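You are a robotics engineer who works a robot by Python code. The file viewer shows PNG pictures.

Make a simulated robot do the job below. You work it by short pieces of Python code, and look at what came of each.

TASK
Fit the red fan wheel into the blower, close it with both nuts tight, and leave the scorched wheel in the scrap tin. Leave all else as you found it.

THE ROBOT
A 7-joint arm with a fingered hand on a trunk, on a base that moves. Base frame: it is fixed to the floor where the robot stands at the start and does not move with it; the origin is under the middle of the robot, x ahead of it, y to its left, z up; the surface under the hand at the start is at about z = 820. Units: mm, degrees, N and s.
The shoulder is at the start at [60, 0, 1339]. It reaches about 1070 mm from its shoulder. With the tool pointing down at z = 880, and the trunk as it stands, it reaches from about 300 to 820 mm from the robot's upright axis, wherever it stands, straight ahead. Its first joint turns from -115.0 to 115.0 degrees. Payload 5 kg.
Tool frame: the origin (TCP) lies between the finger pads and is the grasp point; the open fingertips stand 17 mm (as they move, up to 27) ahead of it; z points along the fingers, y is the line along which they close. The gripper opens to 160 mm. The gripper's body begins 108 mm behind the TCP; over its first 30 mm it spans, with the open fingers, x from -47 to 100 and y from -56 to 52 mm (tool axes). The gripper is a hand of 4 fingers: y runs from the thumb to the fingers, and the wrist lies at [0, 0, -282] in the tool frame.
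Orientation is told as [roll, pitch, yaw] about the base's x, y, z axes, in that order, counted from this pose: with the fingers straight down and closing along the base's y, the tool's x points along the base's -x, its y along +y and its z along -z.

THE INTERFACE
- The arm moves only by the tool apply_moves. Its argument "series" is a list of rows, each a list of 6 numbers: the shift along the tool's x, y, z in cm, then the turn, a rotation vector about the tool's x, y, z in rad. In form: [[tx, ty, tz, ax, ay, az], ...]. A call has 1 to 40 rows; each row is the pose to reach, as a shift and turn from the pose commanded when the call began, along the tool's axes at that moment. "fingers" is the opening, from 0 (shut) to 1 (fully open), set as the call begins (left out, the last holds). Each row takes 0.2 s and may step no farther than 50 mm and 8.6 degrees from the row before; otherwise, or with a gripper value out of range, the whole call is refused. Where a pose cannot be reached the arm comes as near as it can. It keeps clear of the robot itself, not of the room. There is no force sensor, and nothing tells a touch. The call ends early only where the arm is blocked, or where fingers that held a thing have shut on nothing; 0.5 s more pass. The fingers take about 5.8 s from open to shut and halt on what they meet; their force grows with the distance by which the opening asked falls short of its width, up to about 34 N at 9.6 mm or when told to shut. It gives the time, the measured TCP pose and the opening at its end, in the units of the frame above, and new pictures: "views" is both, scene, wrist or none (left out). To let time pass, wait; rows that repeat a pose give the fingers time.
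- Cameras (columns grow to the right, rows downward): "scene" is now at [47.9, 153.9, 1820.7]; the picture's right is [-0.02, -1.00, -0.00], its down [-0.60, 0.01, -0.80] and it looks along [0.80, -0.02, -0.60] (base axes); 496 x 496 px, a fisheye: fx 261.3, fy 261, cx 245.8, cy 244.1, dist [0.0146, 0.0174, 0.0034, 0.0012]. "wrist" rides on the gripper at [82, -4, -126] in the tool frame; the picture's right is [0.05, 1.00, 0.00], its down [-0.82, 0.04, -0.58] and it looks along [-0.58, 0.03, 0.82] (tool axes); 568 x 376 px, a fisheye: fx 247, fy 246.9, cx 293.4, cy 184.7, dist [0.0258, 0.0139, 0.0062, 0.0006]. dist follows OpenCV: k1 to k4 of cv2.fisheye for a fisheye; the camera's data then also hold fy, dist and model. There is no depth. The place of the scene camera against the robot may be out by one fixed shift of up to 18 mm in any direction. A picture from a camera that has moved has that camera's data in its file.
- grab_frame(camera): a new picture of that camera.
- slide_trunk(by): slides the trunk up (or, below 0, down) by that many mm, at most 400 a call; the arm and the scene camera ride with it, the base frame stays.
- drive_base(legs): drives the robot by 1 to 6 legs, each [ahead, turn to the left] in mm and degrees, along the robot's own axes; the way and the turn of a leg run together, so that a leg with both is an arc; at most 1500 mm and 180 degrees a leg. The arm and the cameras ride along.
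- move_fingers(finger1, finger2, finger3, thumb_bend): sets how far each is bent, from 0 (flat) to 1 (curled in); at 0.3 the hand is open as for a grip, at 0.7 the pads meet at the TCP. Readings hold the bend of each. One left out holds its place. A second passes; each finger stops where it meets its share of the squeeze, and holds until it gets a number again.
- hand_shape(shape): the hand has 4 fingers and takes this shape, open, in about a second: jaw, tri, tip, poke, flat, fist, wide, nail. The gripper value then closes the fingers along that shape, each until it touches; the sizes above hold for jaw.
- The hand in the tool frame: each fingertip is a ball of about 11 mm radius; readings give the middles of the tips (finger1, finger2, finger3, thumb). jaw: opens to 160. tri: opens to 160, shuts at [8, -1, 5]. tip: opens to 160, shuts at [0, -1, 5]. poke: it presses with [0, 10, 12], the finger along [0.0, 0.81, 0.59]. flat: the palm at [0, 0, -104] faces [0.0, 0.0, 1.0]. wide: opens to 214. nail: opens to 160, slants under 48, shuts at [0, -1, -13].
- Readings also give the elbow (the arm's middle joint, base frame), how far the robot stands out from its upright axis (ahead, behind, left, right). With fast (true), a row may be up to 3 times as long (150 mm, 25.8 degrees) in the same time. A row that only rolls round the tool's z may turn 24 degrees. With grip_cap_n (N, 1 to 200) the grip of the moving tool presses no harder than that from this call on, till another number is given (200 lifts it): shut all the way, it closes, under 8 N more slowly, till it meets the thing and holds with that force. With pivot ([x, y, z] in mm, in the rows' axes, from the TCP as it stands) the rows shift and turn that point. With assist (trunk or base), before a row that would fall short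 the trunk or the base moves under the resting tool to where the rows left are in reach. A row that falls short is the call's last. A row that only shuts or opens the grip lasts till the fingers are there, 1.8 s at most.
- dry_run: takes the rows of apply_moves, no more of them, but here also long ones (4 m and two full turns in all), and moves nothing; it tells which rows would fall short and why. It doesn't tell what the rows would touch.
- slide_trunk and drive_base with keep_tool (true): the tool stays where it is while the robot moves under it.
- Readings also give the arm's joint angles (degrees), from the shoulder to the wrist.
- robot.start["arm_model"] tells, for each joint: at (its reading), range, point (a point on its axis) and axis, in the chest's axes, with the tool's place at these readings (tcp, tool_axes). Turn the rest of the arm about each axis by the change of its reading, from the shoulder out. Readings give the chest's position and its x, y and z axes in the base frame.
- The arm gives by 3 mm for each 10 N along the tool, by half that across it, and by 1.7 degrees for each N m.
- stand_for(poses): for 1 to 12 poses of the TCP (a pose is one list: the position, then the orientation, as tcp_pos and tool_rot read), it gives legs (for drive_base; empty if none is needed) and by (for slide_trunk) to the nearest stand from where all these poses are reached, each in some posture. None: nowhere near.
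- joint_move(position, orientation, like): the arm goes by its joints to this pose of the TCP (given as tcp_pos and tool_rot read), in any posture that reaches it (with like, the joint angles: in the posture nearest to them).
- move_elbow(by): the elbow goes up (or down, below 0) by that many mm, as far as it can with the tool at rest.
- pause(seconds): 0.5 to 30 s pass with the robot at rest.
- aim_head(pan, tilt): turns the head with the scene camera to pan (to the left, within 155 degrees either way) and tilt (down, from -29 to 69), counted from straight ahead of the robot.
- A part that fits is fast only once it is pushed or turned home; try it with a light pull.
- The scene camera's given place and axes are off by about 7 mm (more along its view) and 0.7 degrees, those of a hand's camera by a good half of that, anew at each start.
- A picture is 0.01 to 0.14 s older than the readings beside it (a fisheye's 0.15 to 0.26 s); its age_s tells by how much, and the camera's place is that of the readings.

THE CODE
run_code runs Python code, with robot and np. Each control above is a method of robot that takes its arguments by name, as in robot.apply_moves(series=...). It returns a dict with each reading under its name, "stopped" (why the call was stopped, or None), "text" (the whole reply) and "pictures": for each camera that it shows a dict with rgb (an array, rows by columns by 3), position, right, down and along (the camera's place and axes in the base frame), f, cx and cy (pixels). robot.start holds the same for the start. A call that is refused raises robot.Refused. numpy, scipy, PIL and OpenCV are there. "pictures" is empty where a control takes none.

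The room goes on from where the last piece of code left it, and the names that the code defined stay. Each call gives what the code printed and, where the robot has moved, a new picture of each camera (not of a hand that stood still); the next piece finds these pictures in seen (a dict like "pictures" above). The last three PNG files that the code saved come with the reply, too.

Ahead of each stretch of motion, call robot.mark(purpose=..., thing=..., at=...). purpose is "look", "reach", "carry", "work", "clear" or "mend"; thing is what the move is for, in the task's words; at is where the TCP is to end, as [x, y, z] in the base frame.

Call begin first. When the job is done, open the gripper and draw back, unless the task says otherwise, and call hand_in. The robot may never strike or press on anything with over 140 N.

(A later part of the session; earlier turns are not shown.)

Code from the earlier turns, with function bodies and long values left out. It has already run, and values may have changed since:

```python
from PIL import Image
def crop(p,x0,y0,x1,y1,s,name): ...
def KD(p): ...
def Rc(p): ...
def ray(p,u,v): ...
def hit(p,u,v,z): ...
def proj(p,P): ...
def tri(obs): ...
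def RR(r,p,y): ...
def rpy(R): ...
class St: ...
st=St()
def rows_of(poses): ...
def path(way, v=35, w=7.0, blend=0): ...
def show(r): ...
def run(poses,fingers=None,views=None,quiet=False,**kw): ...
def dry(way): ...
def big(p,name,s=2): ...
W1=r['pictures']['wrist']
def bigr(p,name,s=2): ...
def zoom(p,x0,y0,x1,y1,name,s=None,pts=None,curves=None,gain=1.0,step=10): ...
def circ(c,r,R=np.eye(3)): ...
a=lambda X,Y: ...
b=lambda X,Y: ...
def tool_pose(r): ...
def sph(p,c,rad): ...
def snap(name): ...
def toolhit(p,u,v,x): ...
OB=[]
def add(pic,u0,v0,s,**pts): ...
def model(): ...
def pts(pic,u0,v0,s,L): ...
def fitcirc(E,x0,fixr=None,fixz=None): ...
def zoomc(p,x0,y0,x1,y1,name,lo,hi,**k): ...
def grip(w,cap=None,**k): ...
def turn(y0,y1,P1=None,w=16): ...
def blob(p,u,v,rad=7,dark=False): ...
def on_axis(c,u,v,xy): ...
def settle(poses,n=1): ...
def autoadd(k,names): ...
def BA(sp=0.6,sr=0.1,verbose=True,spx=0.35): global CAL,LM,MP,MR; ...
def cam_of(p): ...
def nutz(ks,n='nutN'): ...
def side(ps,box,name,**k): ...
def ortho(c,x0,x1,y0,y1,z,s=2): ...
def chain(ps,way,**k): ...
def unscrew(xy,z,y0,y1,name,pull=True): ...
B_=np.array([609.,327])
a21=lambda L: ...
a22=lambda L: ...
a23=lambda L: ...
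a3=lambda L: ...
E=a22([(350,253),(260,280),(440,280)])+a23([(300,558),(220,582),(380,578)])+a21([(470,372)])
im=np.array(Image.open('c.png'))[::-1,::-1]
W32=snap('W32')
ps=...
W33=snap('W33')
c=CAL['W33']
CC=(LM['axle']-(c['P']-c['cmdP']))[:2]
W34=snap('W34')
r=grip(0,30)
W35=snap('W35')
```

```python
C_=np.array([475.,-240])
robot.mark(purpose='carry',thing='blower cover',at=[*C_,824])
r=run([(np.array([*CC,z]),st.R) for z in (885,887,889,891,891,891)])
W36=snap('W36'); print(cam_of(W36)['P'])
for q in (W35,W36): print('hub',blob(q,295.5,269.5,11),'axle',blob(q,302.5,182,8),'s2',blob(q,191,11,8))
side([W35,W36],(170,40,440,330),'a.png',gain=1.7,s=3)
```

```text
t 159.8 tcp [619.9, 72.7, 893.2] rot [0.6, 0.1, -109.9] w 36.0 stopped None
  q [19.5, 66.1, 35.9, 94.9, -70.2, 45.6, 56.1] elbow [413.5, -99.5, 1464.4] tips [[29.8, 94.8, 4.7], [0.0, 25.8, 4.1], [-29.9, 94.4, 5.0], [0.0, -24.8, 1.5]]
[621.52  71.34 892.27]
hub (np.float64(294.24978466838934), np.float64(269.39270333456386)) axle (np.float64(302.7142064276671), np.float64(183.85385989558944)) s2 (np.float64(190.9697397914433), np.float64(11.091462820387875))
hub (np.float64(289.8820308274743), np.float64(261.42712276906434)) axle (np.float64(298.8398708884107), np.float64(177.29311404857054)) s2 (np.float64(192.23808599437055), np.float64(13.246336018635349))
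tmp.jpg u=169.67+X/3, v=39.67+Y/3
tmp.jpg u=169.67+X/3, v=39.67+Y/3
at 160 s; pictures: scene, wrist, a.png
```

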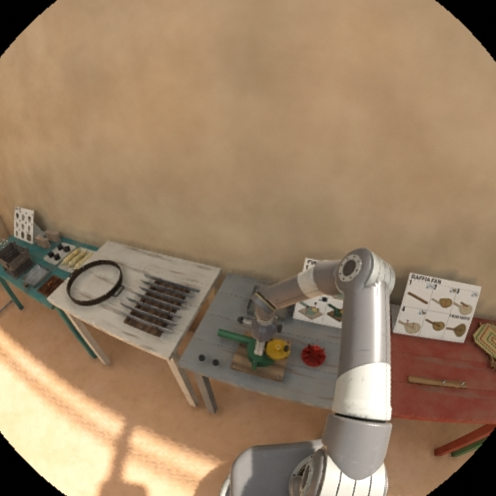

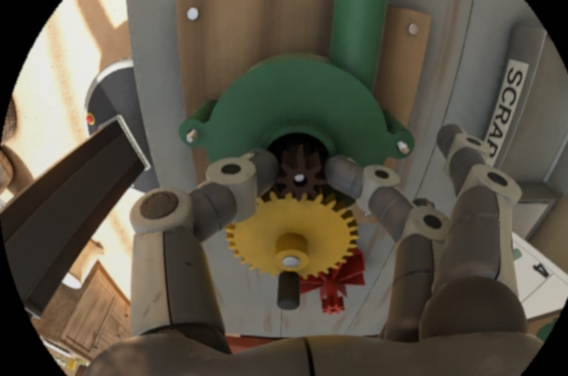

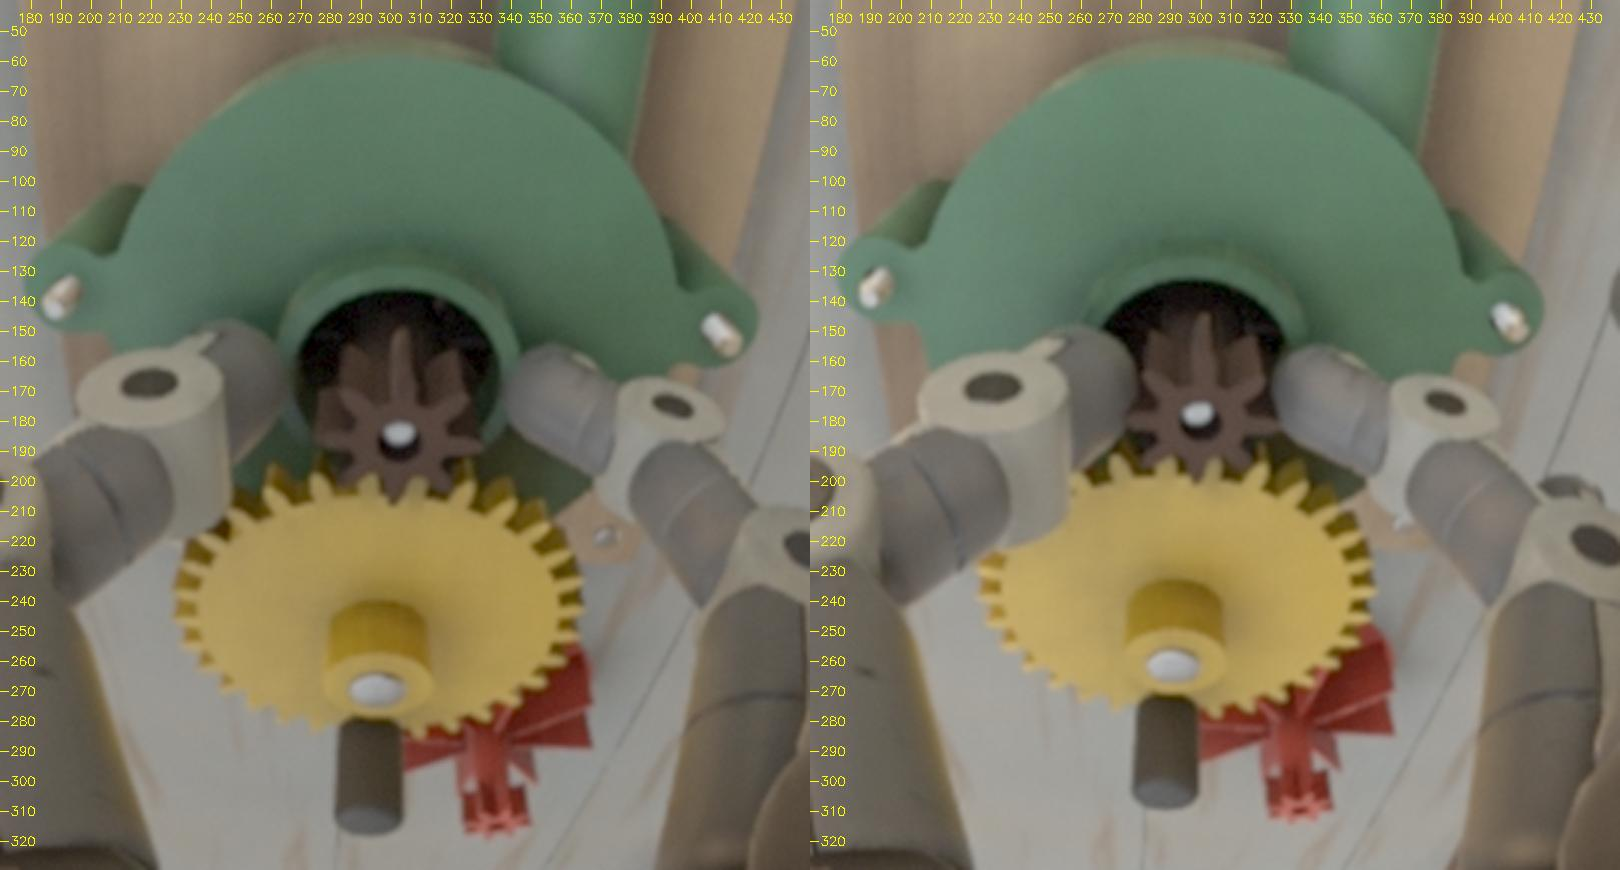

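```python
for k in['W34','W35','W36']: autoadd(k,['s2','s3','axle'])
BA(verbose=False)
for k,uv in dict(W34=(295.9,269.7),W35=(295.2,269.7),W36=(290.5,261.5)).items():
    c=CAL[k]; print(k,c['P'],rpy(c['R']),on_axis(c,*uv,LM['hub']))
print(LM['hub'])
def covermodel(dz=0):
    a=LM['axle'];h=LM['hub']
    return [circ([*a[:2],866+dz],64.4),circ([*a[:2],879+dz],21),circ([*a[:2],879+dz],26),circ([*h[:2],894+dz],50.5),circ([*h[:2],909+dz],13),circ([*LM['nutN'][:2],866+dz],11.5),circ([*LM['nutF'][:2],866+dz],11.5)]
side([CAL['W34'],CAL['W36']],(170,40,440,330),'a.png',gain=1.7,s=3,curves=covermodel())
```

```text
W34 s2 [190.4  11.3] [ 0.7 -0.3]
W34 s3 [418.8  26.9] [0.9 0.6]
W34 axle [303.1 182.6] [0.4 1.2]
W35 s2 [189.6  11.5] [ 1.3 -0.4]
W35 s3 [418.8  27.3] [0.5 0.5]
W35 axle [301.2 183.6] [1.5 0.2]
W36 s2 [192.   12.9] [0.3 0.3]
W36 s3 [412.8  27.5] [-0.8  0.9]
W36 axle [299.9 176.9] [-1.1  0.3]
rms 0.2413349390777421 [('W2', 'c3', [-1.0, 0.2]), ('W8', 's3', [1.0, 0.2]), ('W8', 'nutF', [0.1, -1.0]), ('W8b', 's3', [0.9, 0.4]), ('W33', 's4', [1.2, 0.8])]
W34 [619.6   71.26 884.77] [   0.38   -0.01 -109.93] (array([599.51,  13.2 , 910.23]), np.float64(0.44970560114731706))
W35 [620.13  71.19 884.77] [   0.16   -0.01 -109.87] (array([599.71,  13.14, 910.17]), np.float64(0.23966763659796664))
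W36 [622.14  71.53 892.66] [   0.49    0.09 -109.84] (array([598.22,  13.61, 910.25]), np.float64(1.7962665550579227))
[599.94  13.07 910.2 ]
tmp.jpg u=169.67+X/3, v=39.67+Y/3
tmp.jpg u=169.67+X/3, v=39.67+Y/3
at 160 s; pictures: a.png
```

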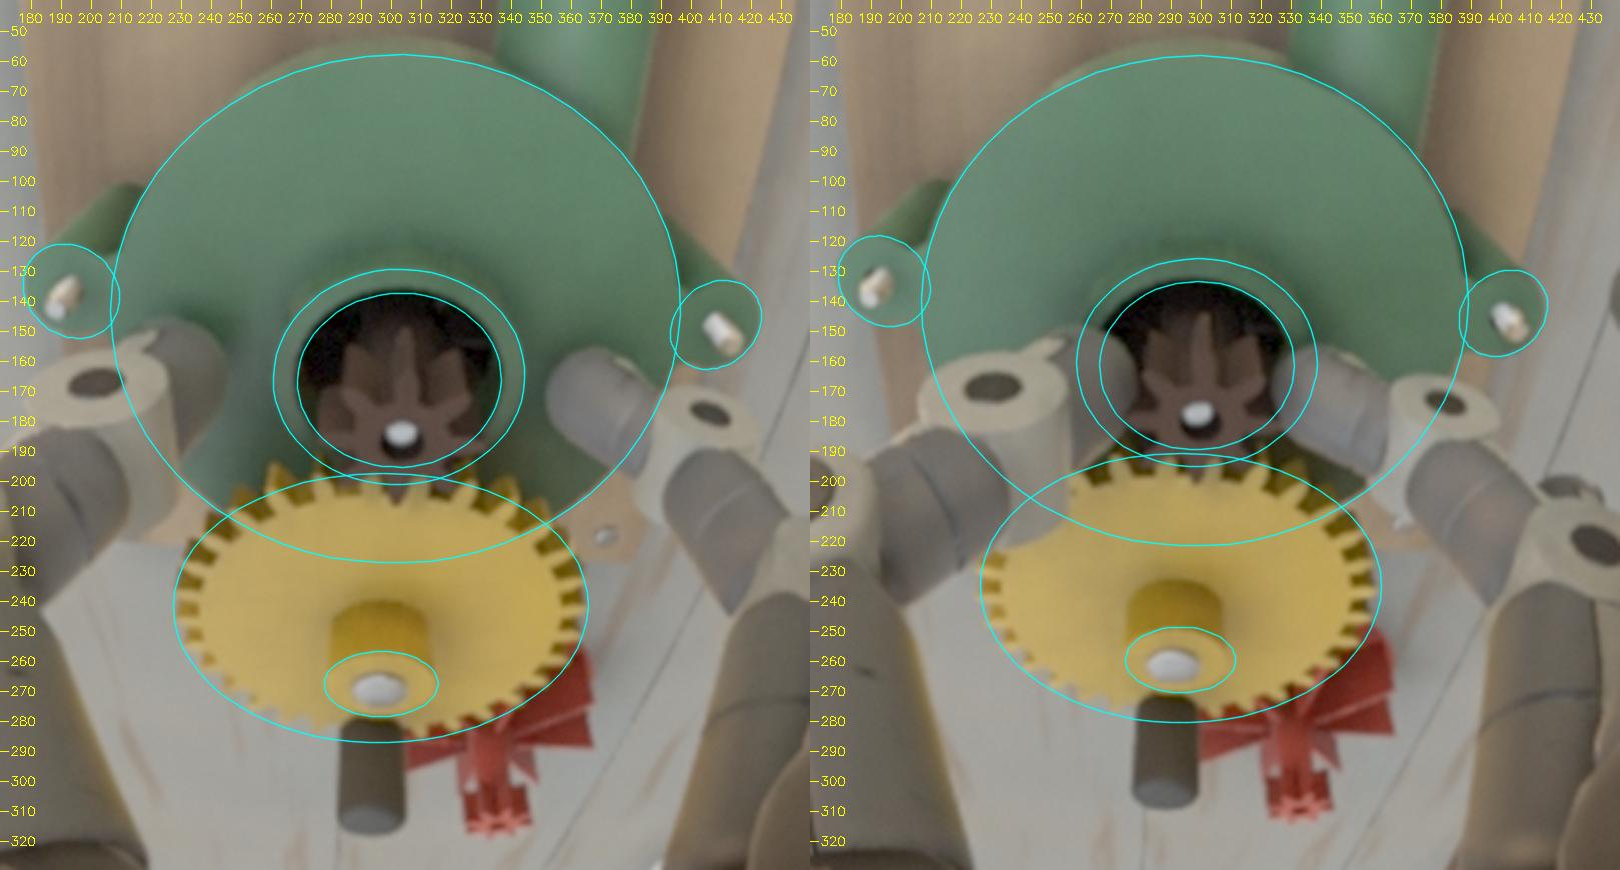

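```python
zoom(CAL['W23'],295,210,395,300,'a.png',gain=1.5)
zoom(CAL['W35'],222,190,372,320,'b.png',gain=1.5)
def orthopair(ks,box,z,s,name): Image.fromarray(np.hstack([ortho(CAL[k],*box,z,s) for k in ks])).save(name)
orthopair(['W24','W23','W2'],(540,660,-45,95),894,4,'c.png')
```

```text
a.png u=294.55+X/11, v=209.55+Y/11
b.png u=221.57+X/7, v=189.57+Y/7
at 160 s; pictures: a.png, b.png, c.png
```

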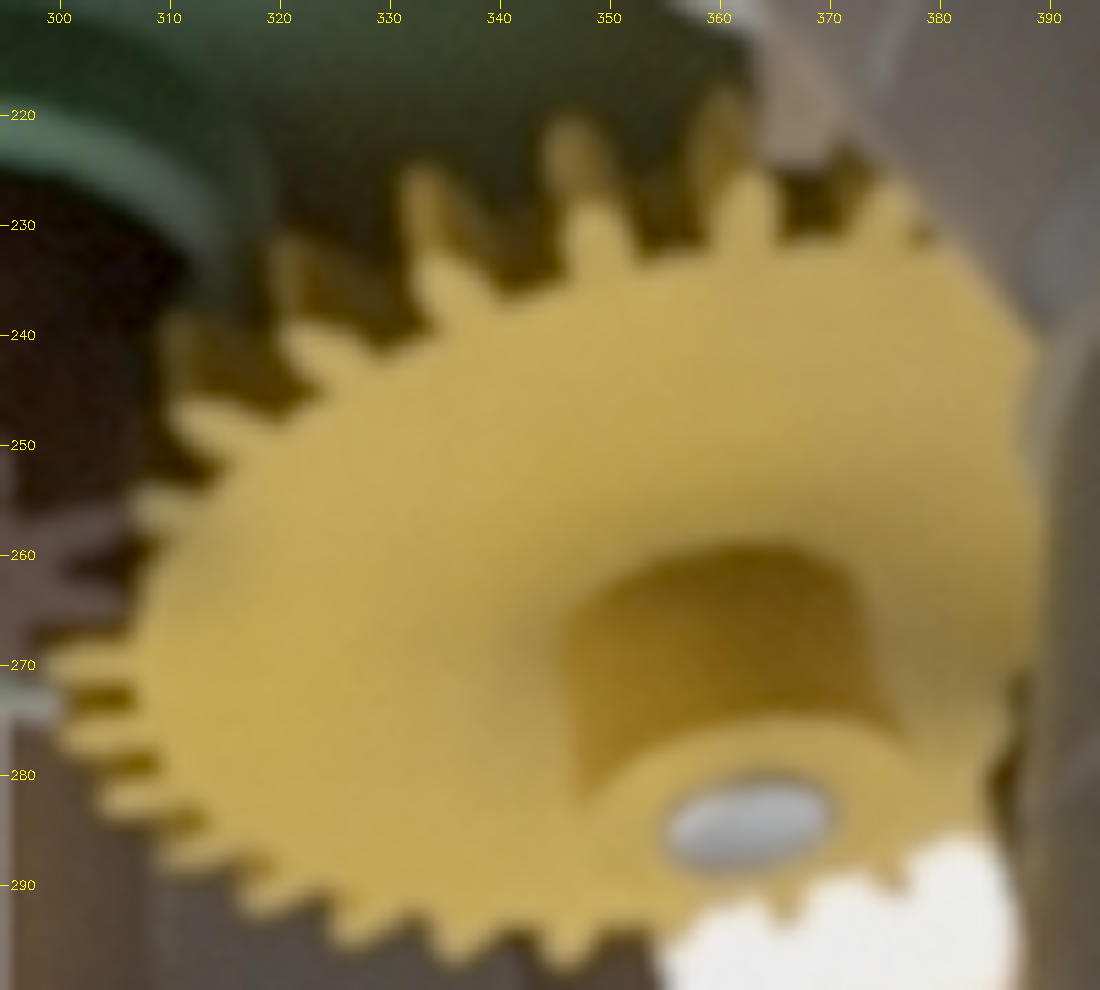

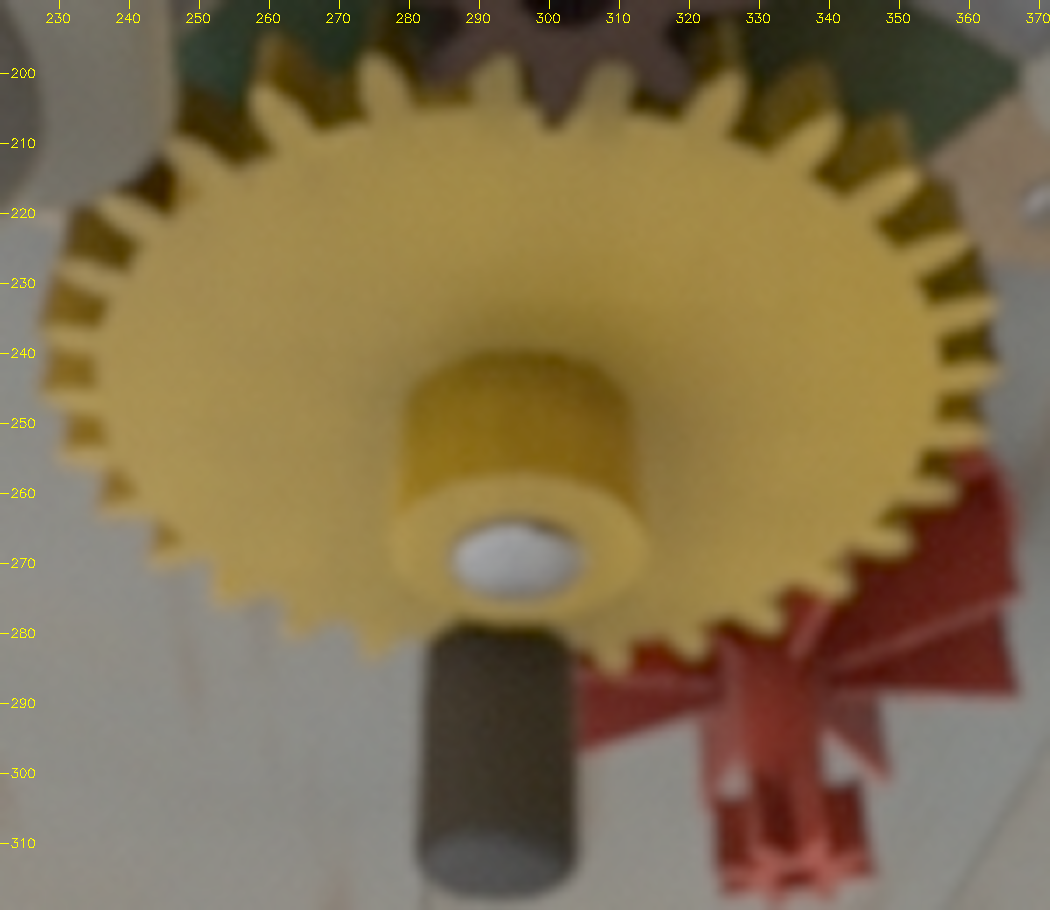

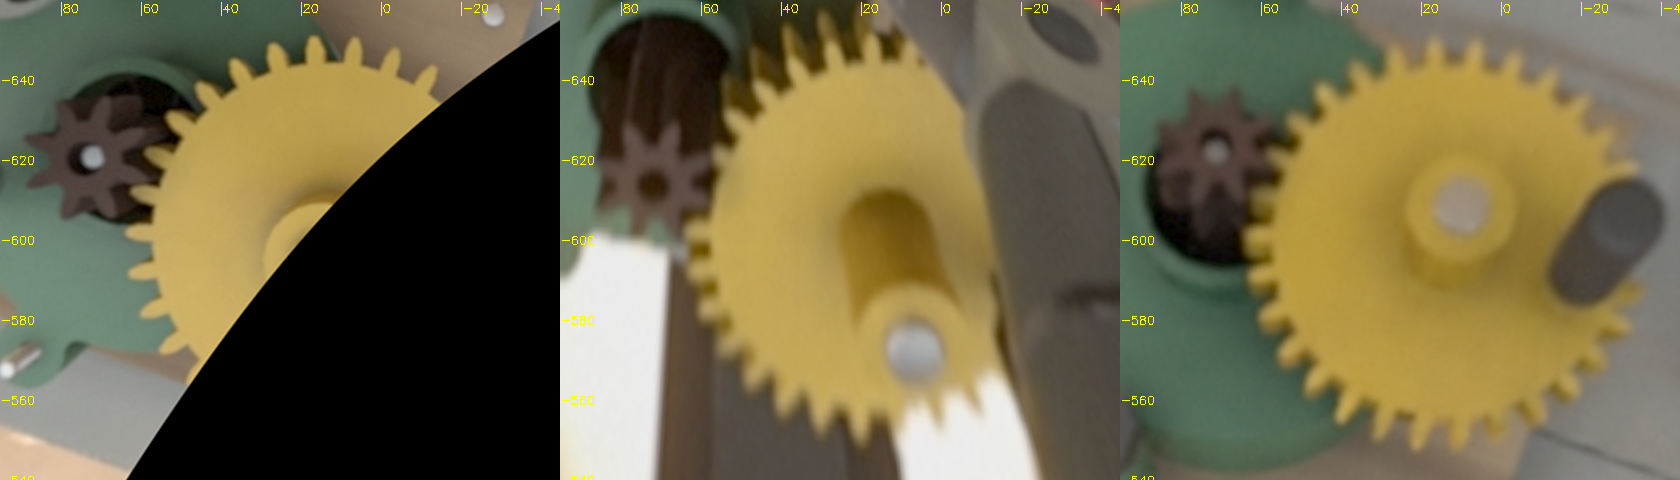

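```python
c=CAL['W23']; f=lambda X,Y:(294.55+X/11,209.55+Y/11)
for t,b in [((590,202),(570,116)),((752,172),(728,88)),((428,258),(420,163))]:
    X=hit(c,*f(*t),894); print(X,np.linalg.norm(X[:2]-LM['hub'][:2]),on_axis(c,*f(*b),X))
X=hit(c,*f(740,543),894); print('hub',np.linalg.norm(X[:2]-LM['hub'][:2]),on_axis(c,*f(775,714),X))
c=CAL['W35']; f=lambda X,Y:(221.57+X/7,189.57+Y/7)
X=hit(c,*f(520,352),894); print('hub',np.linalg.norm(X[:2]-LM['hub'][:2]),on_axis(c,*f(520,473),X))
X=hit(c,*f(838,112),894); print(on_axis(c,*f(820,62),X))
```

```text
[649.87  27.46 894.  ] 51.96311085456365 (array([649.85,  27.53, 886.14]), np.float64(0.07704994366247675))
[651.62  17.21 894.  ] 51.84484005062276 (array([651.61,  17.22, 886.26]), np.float64(0.012738794576542688))
[645.6   37.54 894.  ] 51.81097154358615 (array([645.67,  37.13, 885.49]), np.float64(0.42167755498615195))
hub 12.87916340348292 (array([612.76,  13.16, 909.05]), np.float64(0.20414558838133087))
hub 12.888151812752811 (array([603.73,  25.39, 909.16]), np.float64(0.011088441835366026))
(array([638.64,  47.32, 886.74]), np.float64(0.6044710472651976))
at 160 s; pictures: none, as the robot has not moved
```

```python
HH=np.array([598.0,14.2])
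robot.mark(purpose='mend',thing='blower cover (grip it by its gear)',at=[*HH,893.5])
r=run([(np.array([*CC,z]),st.R) for z in (893,894,897,901,903)],fingers=60/160,quiet=True)
st.last=robot.hand_shape(shape='jaw'); show(st.last)
r=run(settle(path([([*HH,900],st.R),([*HH,893.5],st.R)],v=14,blend=.5),3),fingers=120/160)
W37=snap('W37'); big(W37,'a.png')
```

```text
t 162.2 tcp [619.0, 74.6, 903.6] rot [0.1, -0.1, -109.9] w 159.9 stopped None
  q [19.8, 65.0, 36.6, 95.4, -69.1, 46.7, 54.9] elbow [411.8, -101.5, 1472.5] tips [[30.2, 91.2, 5.6], [0.1, 88.3, 6.7], [-30.5, 91.8, 6.3], [0.0, -88.6, 5.9]]
t 164.1 tcp [595.7, 14.7, 895.0] rot [0.1, -0.1, -109.9] w 119.7 stopped None
  q [26.0, 63.9, 35.1, 100.4, -71.0, 42.5, 54.2] elbow [396.2, -138.5, 1480.1] tips [[30.8, 70.0, 5.3], [0.3, 69.8, 5.8], [-29.9, 70.1, 6.0], [-0.4, -72.9, 4.2]]
at 164 s; pictures: scene, wrist, a.png
```

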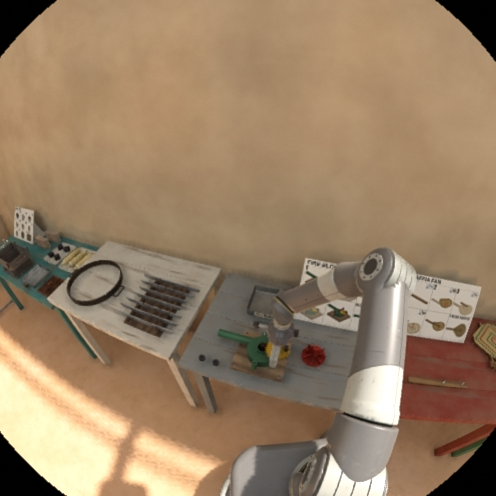

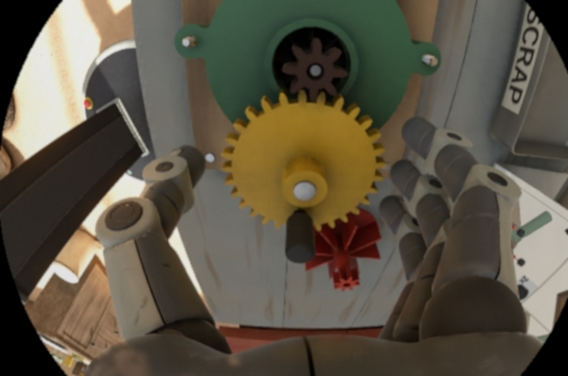

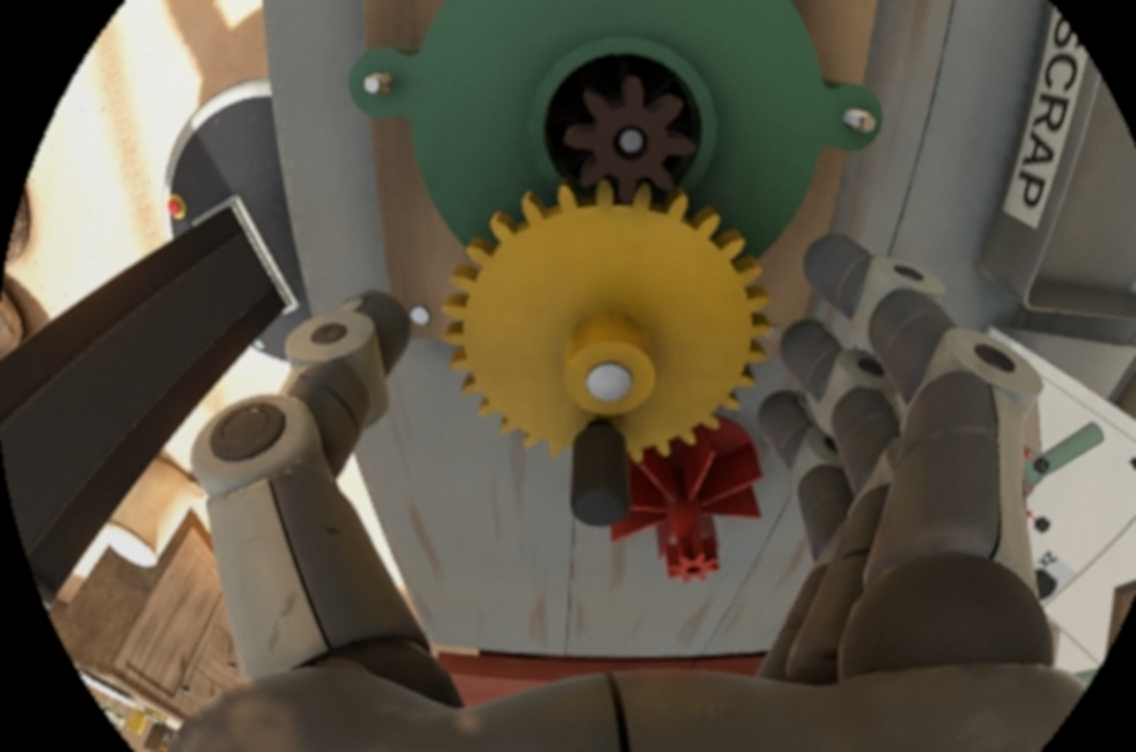

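```python
autoadd('W37',['s1','axle']); OB.append(('W37','red',346.7,284)); OB.append(('W35','red',221.57+798/7,189.57+877/7))
zoom(W37,165,10,455,110,'a.png',gain=1.5,s=5)
zoom(W33,185,80,425,170,'b.png',gain=1.5,s=6)
BA(verbose=False); c=CAL['W37']; print(c['P']-c['cmdP'],rpy(c['R']))
u,v=blob(c,304.5,191,14); X=hit(c,u,v,910.2); print(u,v,X,c['R'].T@(X-c['P']))
```

```text
W37 s1 [210.4 156.5] [-1.   0.9]
W37 axle [317.1  68. ] [-2.   2.1]
a.png u=164.60+X/5, v=9.60+Y/5
b.png u=184.58+X/6, v=79.58+Y/6
rms 0.24062839796802588 [('W2', 'c3', [-1.0, 0.2]), ('W8', 's3', [1.0, 0.2]), ('W8', 'nutF', [0.1, -0.9]), ('W8b', 's3', [0.9, 0.4]), ('W33', 's4', [1.2, 0.8])]
[-0.39  0.09  0.51] [   0.05    0.02 -109.79]
303.5289593170652 190.6751237771486 [598.68  13.18 910.2 ] [ -0.67   1.4  -16.19]
at 164 s; pictures: a.png, b.png
```

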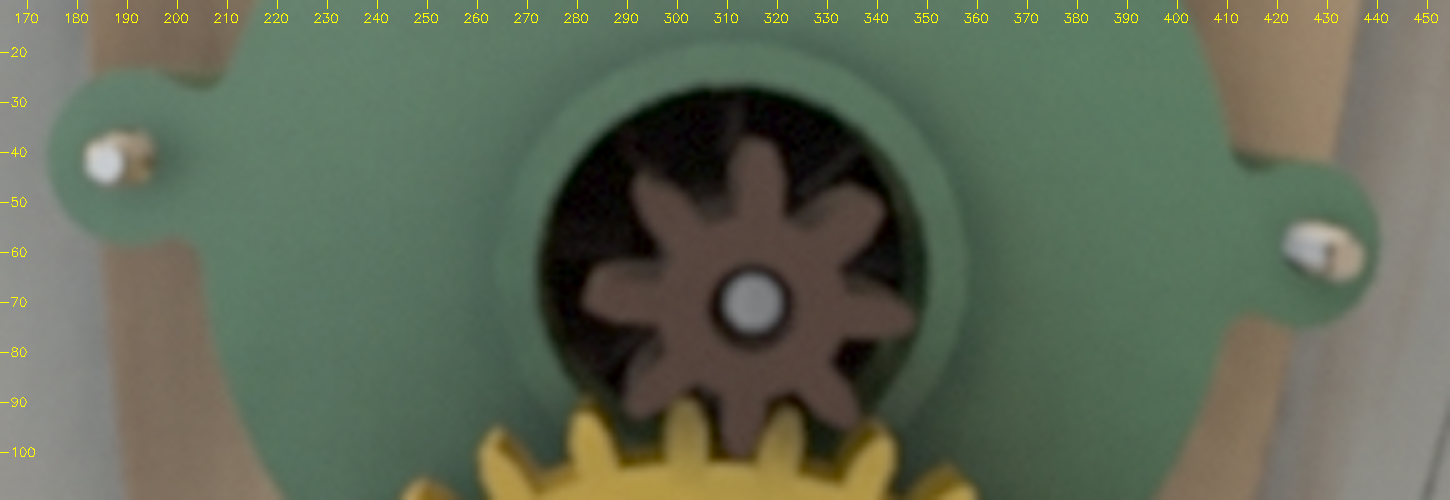

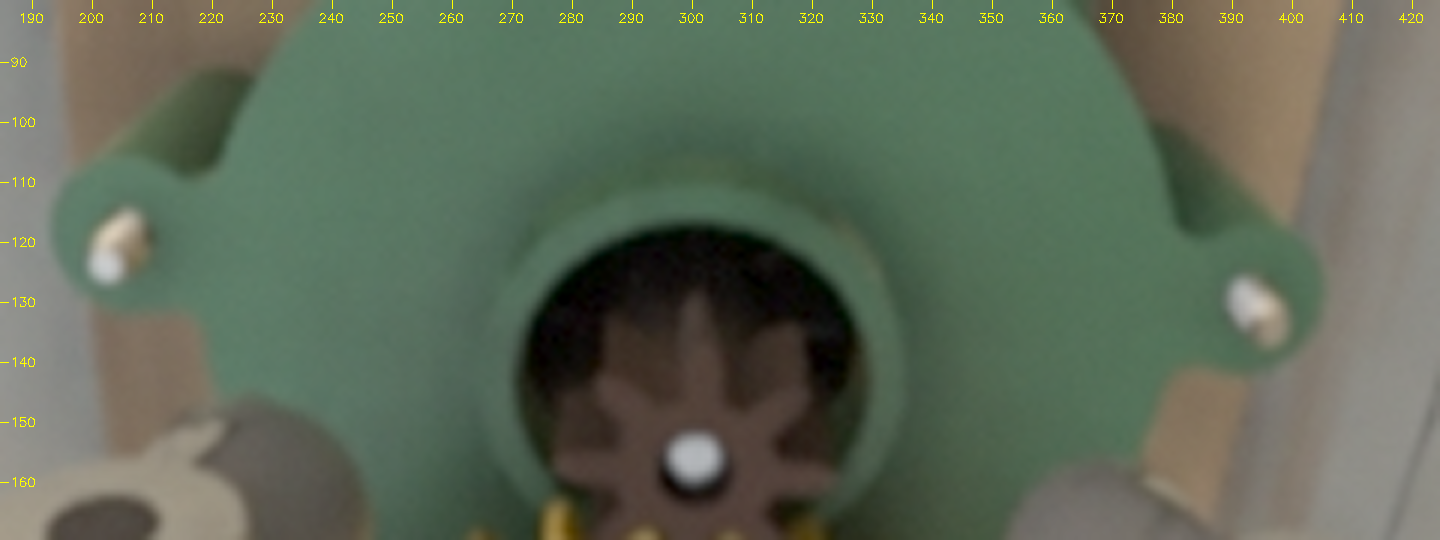

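```python
HH=np.array([599.0,13.4])
r=run([(np.array([*HH,893.]),st.R)]*8,fingers=0,grip_cap_n=16,quiet=True)
r=run([(st.P,st.R)]*4); print(r['bend'])
W38=snap('W38')
side([W37,W38],(150,10,470,290),'a.png',gain=1.5,s=3,step=20)
```

```text
t 167.1 tcp [597.9, 15.0, 894.1] rot [0.0, -0.1, -109.9] w 89.2 stopped None
  q [26.0, 64.0, 35.2, 100.2, -70.9, 42.7, 53.9] elbow [392.7, -136.2, 1480.7] tips [[30.0, 51.6, 5.6], [0.7, 59.7, 5.7], [-29.4, 51.2, 5.9], [0.0, -59.1, 3.9]]
[0.5, 0.45, 0.5, 0.47]
tmp.jpg u=149.67+X/3, v=9.67+Y/3
tmp.jpg u=149.67+X/3, v=9.67+Y/3
at 167 s; pictures: scene, wrist, a.png
```

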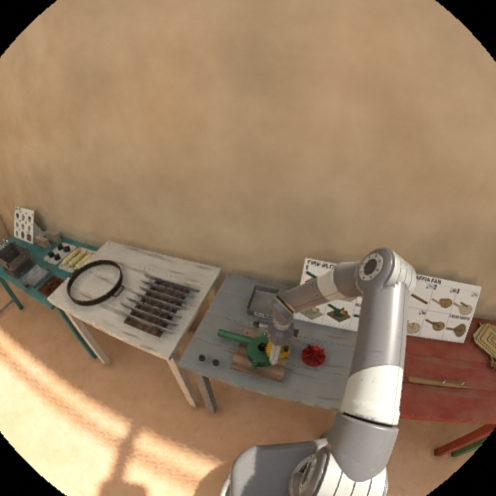

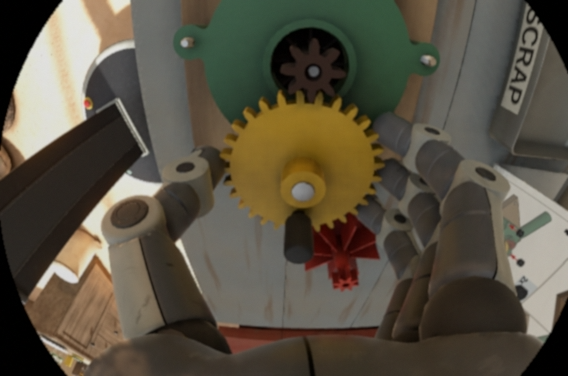

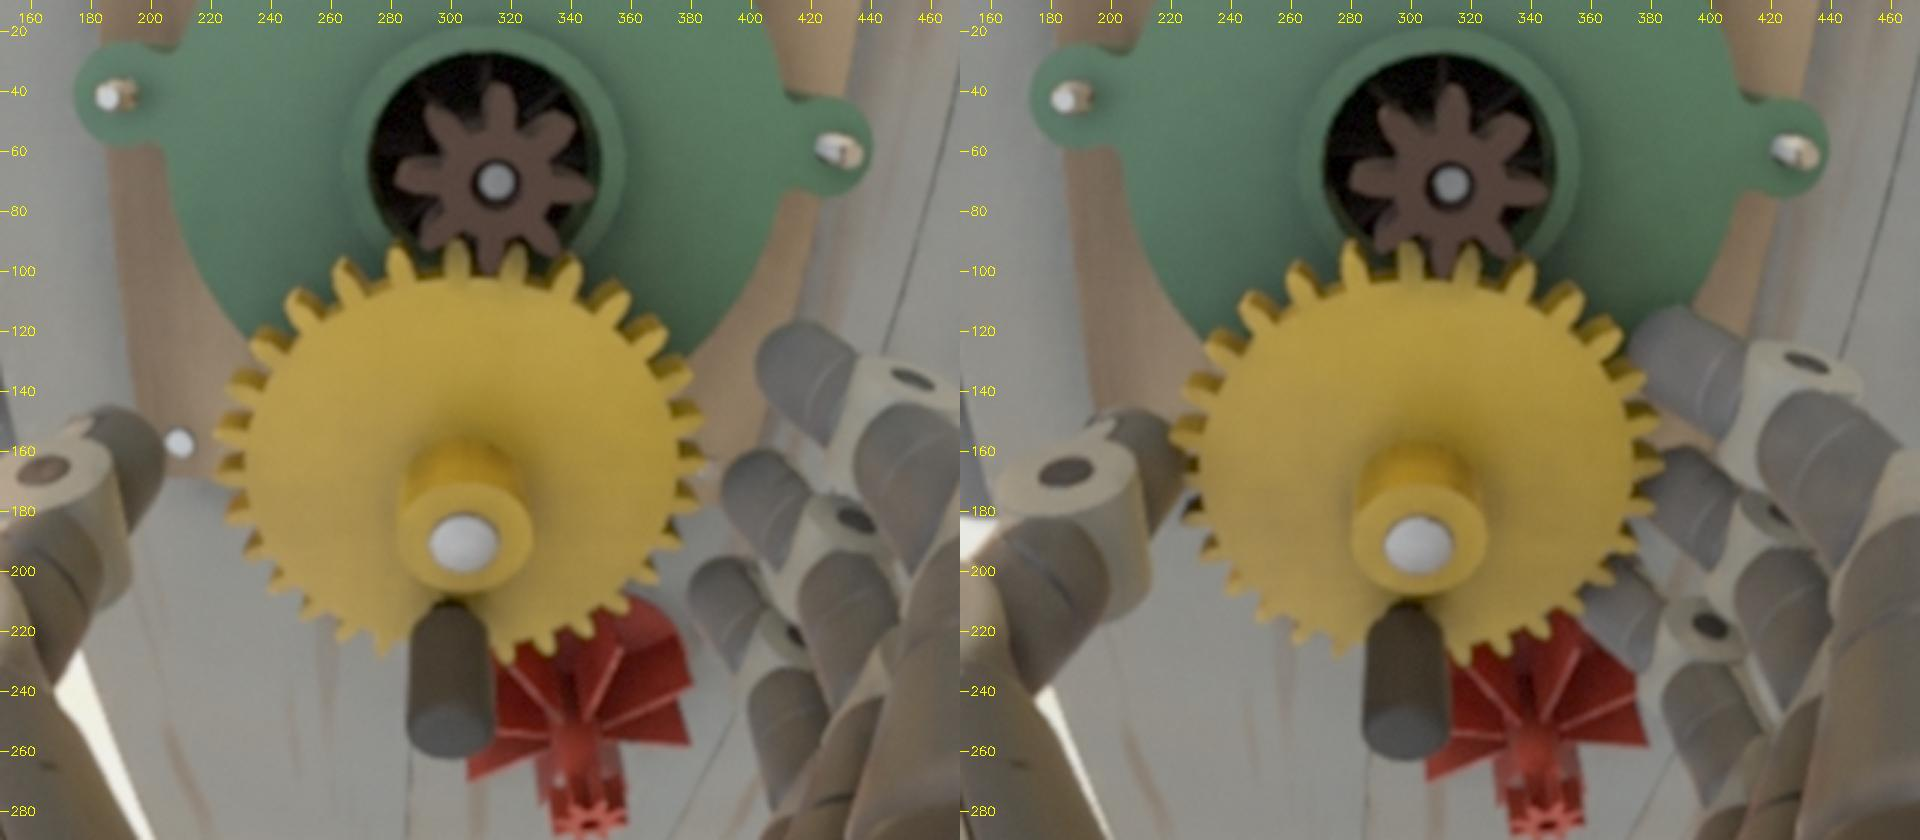

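```python
robot.mark(purpose='carry',thing='blower cover',at=[455,-298,835])
r=run([(np.array([*HH,z]),st.R) for z in (895,897.5,900,900,900)])
W39=snap('W39'); print(cam_of(W39)['P'])
for q in (W38,W39): print('hub',blob(q,303,191,14),'axle',blob(q,313,71,9))
side([W38,W39],(150,10,470,290),'a.png',gain=1.5,s=3,step=20)
```

```text
t 168.2 tcp [597.8, 15.4, 899.8] rot [0.1, -0.2, -109.8] w 89.1 stopped None
  q [26.2, 63.3, 35.4, 100.4, -70.5, 43.1, 53.5] elbow [395.0, -138.2, 1483.5] tips [[30.0, 51.6, 5.6], [0.7, 59.7, 5.7], [-29.4, 51.2, 5.9], [0.0, -59.1, 3.9]]
[599.22  13.75 899.21]
hub (np.float64(301.7501068461856), np.float64(191.26725274497562)) axle (np.float64(313.42307143875655), np.float64(70.98880650221015))
hub (np.float64(302.12616239876627), np.float64(189.5331289419978)) axle (np.float64(311.0175656984785), np.float64(69.22047026279391))
tmp.jpg u=149.67+X/3, v=9.67+Y/3
tmp.jpg u=149.67+X/3, v=9.67+Y/3
at 168 s; pictures: scene, wrist, a.png
```

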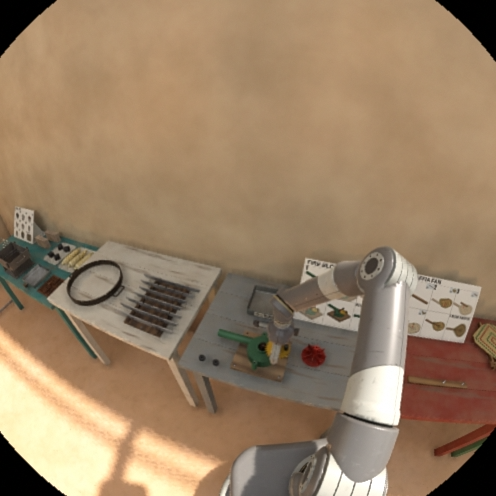

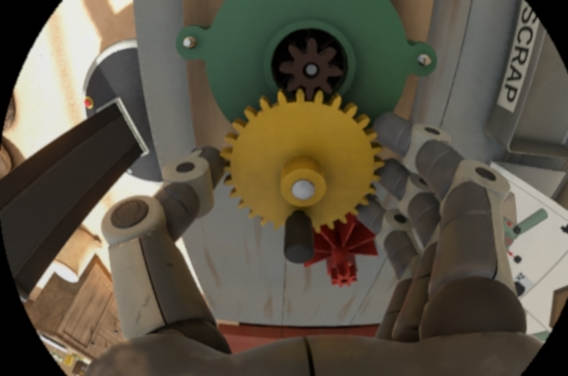

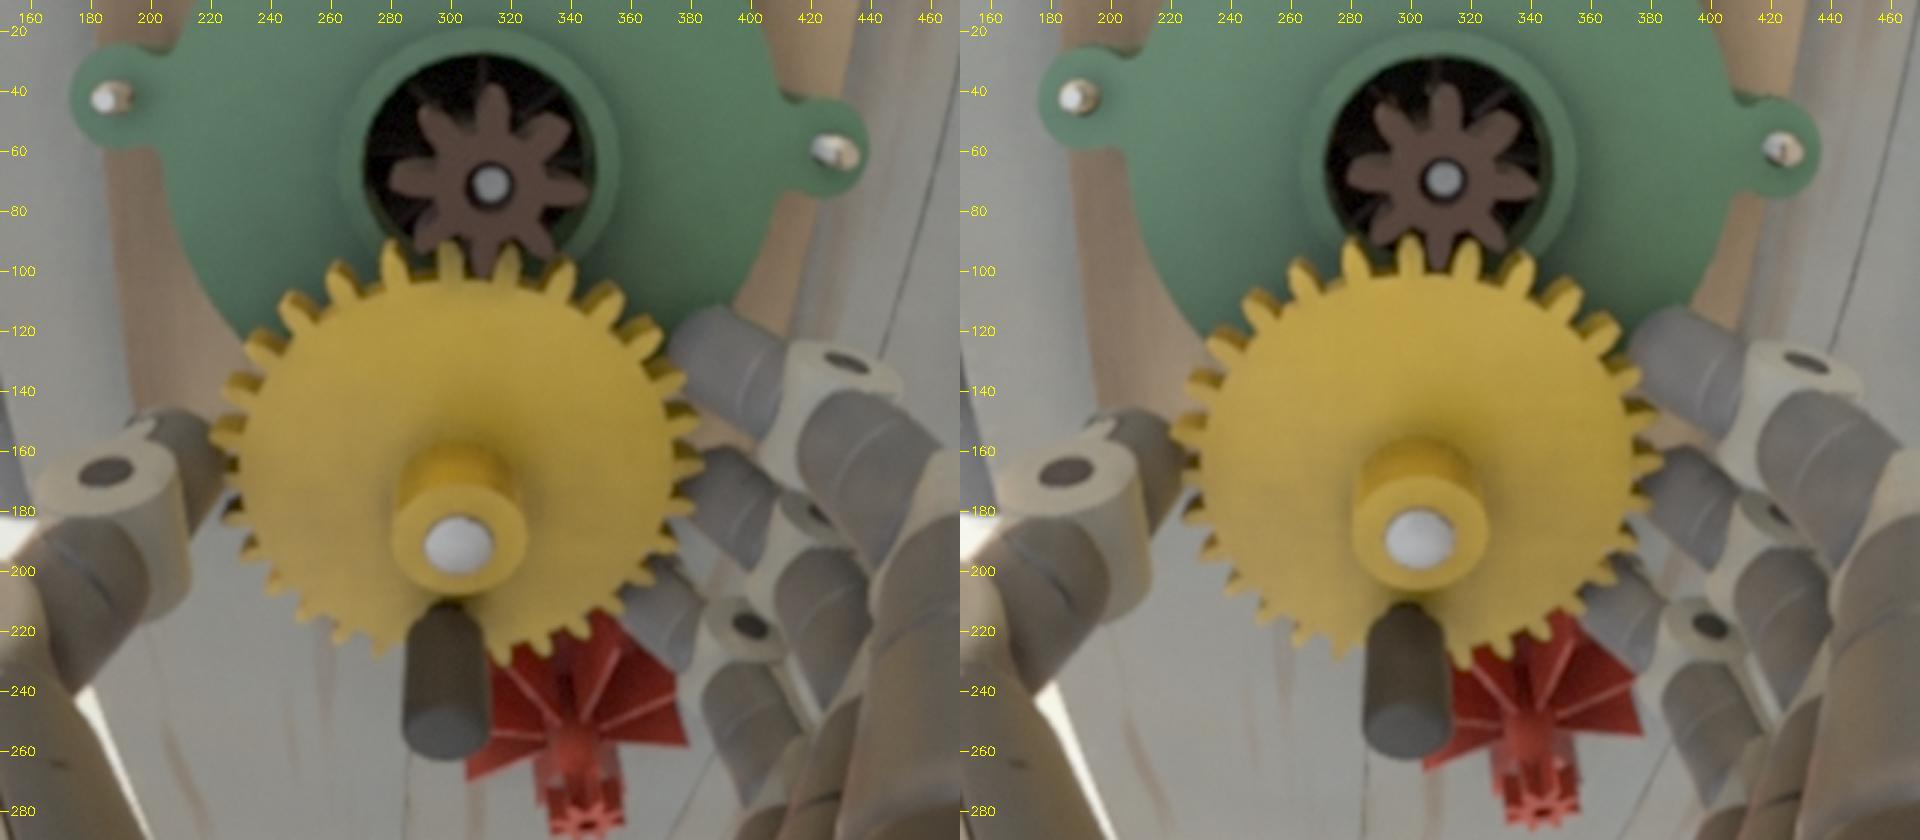

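```python
r=run([(np.array([*HH,z]),st.R) for z in (900,900,900,902,905,907,907,907)],fingers=0,grip_cap_n=32)
W40=snap('W40'); print(cam_of(W40)['P'])
for q in (W39,W40): print('hub',blob(q,303,189,14),'axle',blob(q,310,68,9))
side([W39,W40],(150,10,470,290),'a.png',gain=1.5,s=3,step=20)
```

```text
t 169.9 tcp [597.8, 16.7, 907.5] rot [-0.1, -0.1, -109.9] w 88.0 stopped None
  q [26.4, 62.5, 35.8, 100.8, -69.9, 43.7, 52.9] elbow [390.8, -138.8, 1488.1] tips [[30.0, 50.3, 5.2], [0.7, 59.7, 5.7], [-29.4, 51.2, 5.9], [0.4, -58.0, 4.5]]
[600.17  14.46 905.97]
hub (np.float64(302.12616239876627), np.float64(189.5331289419978)) axle (np.float64(311.0175656984785), np.float64(69.22047026279391))
hub (np.float64(302.40290851138013), np.float64(189.4613277553663)) axle (np.float64(309.6893425707547), np.float64(67.20109817216981))
tmp.jpg u=149.67+X/3, v=9.67+Y/3
tmp.jpg u=149.67+X/3, v=9.67+Y/3
at 170 s; pictures: scene, wrist, a.png
```

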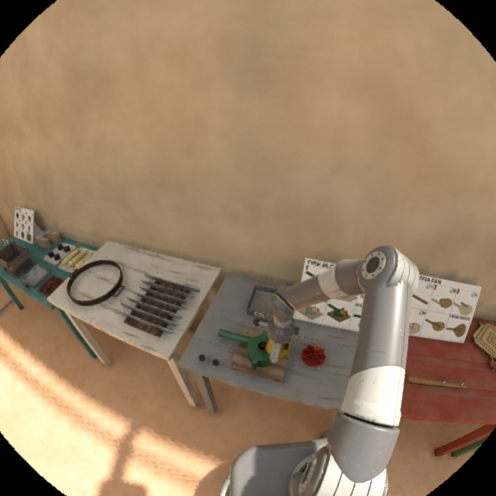

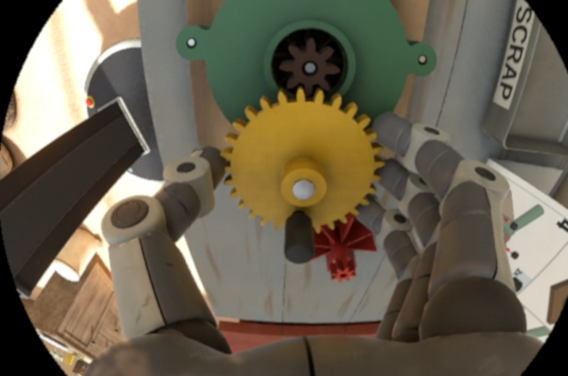

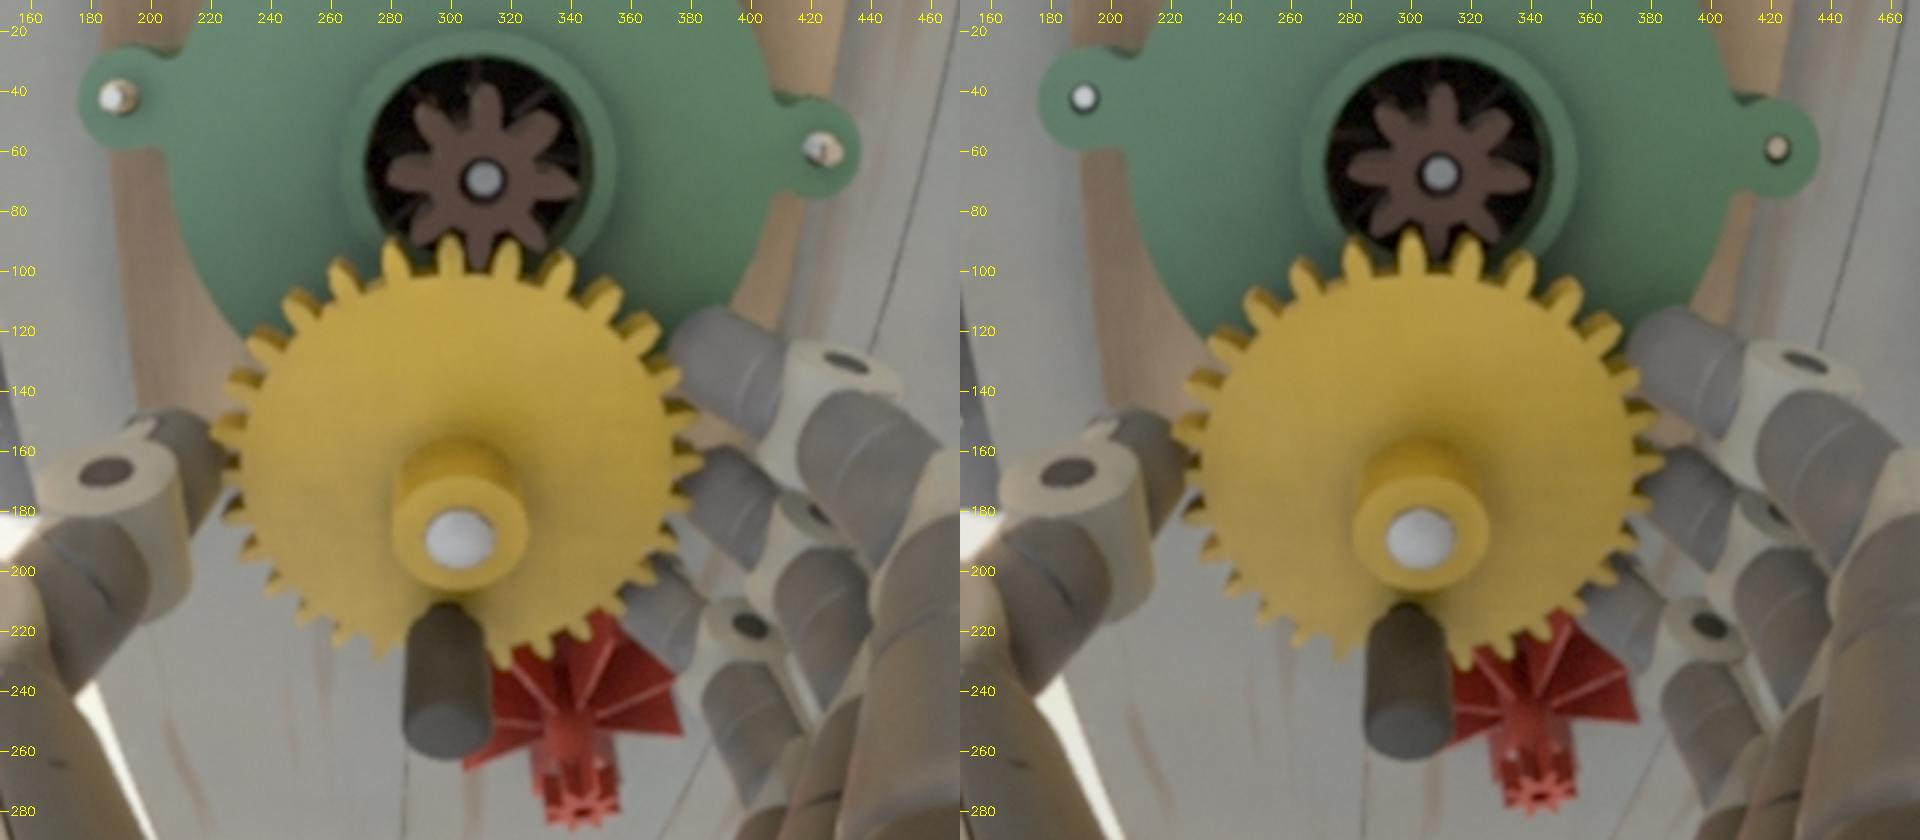

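```python
r=run(settle(path([([*HH,952],st.R)],v=9),2))
W41=snap('W41')
side([W40,W41],(150,0,470,290),'a.png',gain=1.5,s=3,step=20)
```

```text
t 171.6 tcp [598.8, 13.7, 954.0] rot [0.0, -0.1, -109.9] w 87.9 stopped None
  q [29.0, 57.9, 39.3, 102.9, -67.9, 47.4, 49.7] elbow [371.8, -145.1, 1519.3] tips [[30.0, 50.3, 5.2], [0.7, 59.7, 5.7], [-29.4, 51.2, 5.9], [0.4, -58.0, 4.5]]
tmp.jpg u=149.67+X/3, v=-0.33+Y/3
tmp.jpg u=149.67+X/3, v=-0.33+Y/3
at 172 s; pictures: scene, wrist, a.png
```

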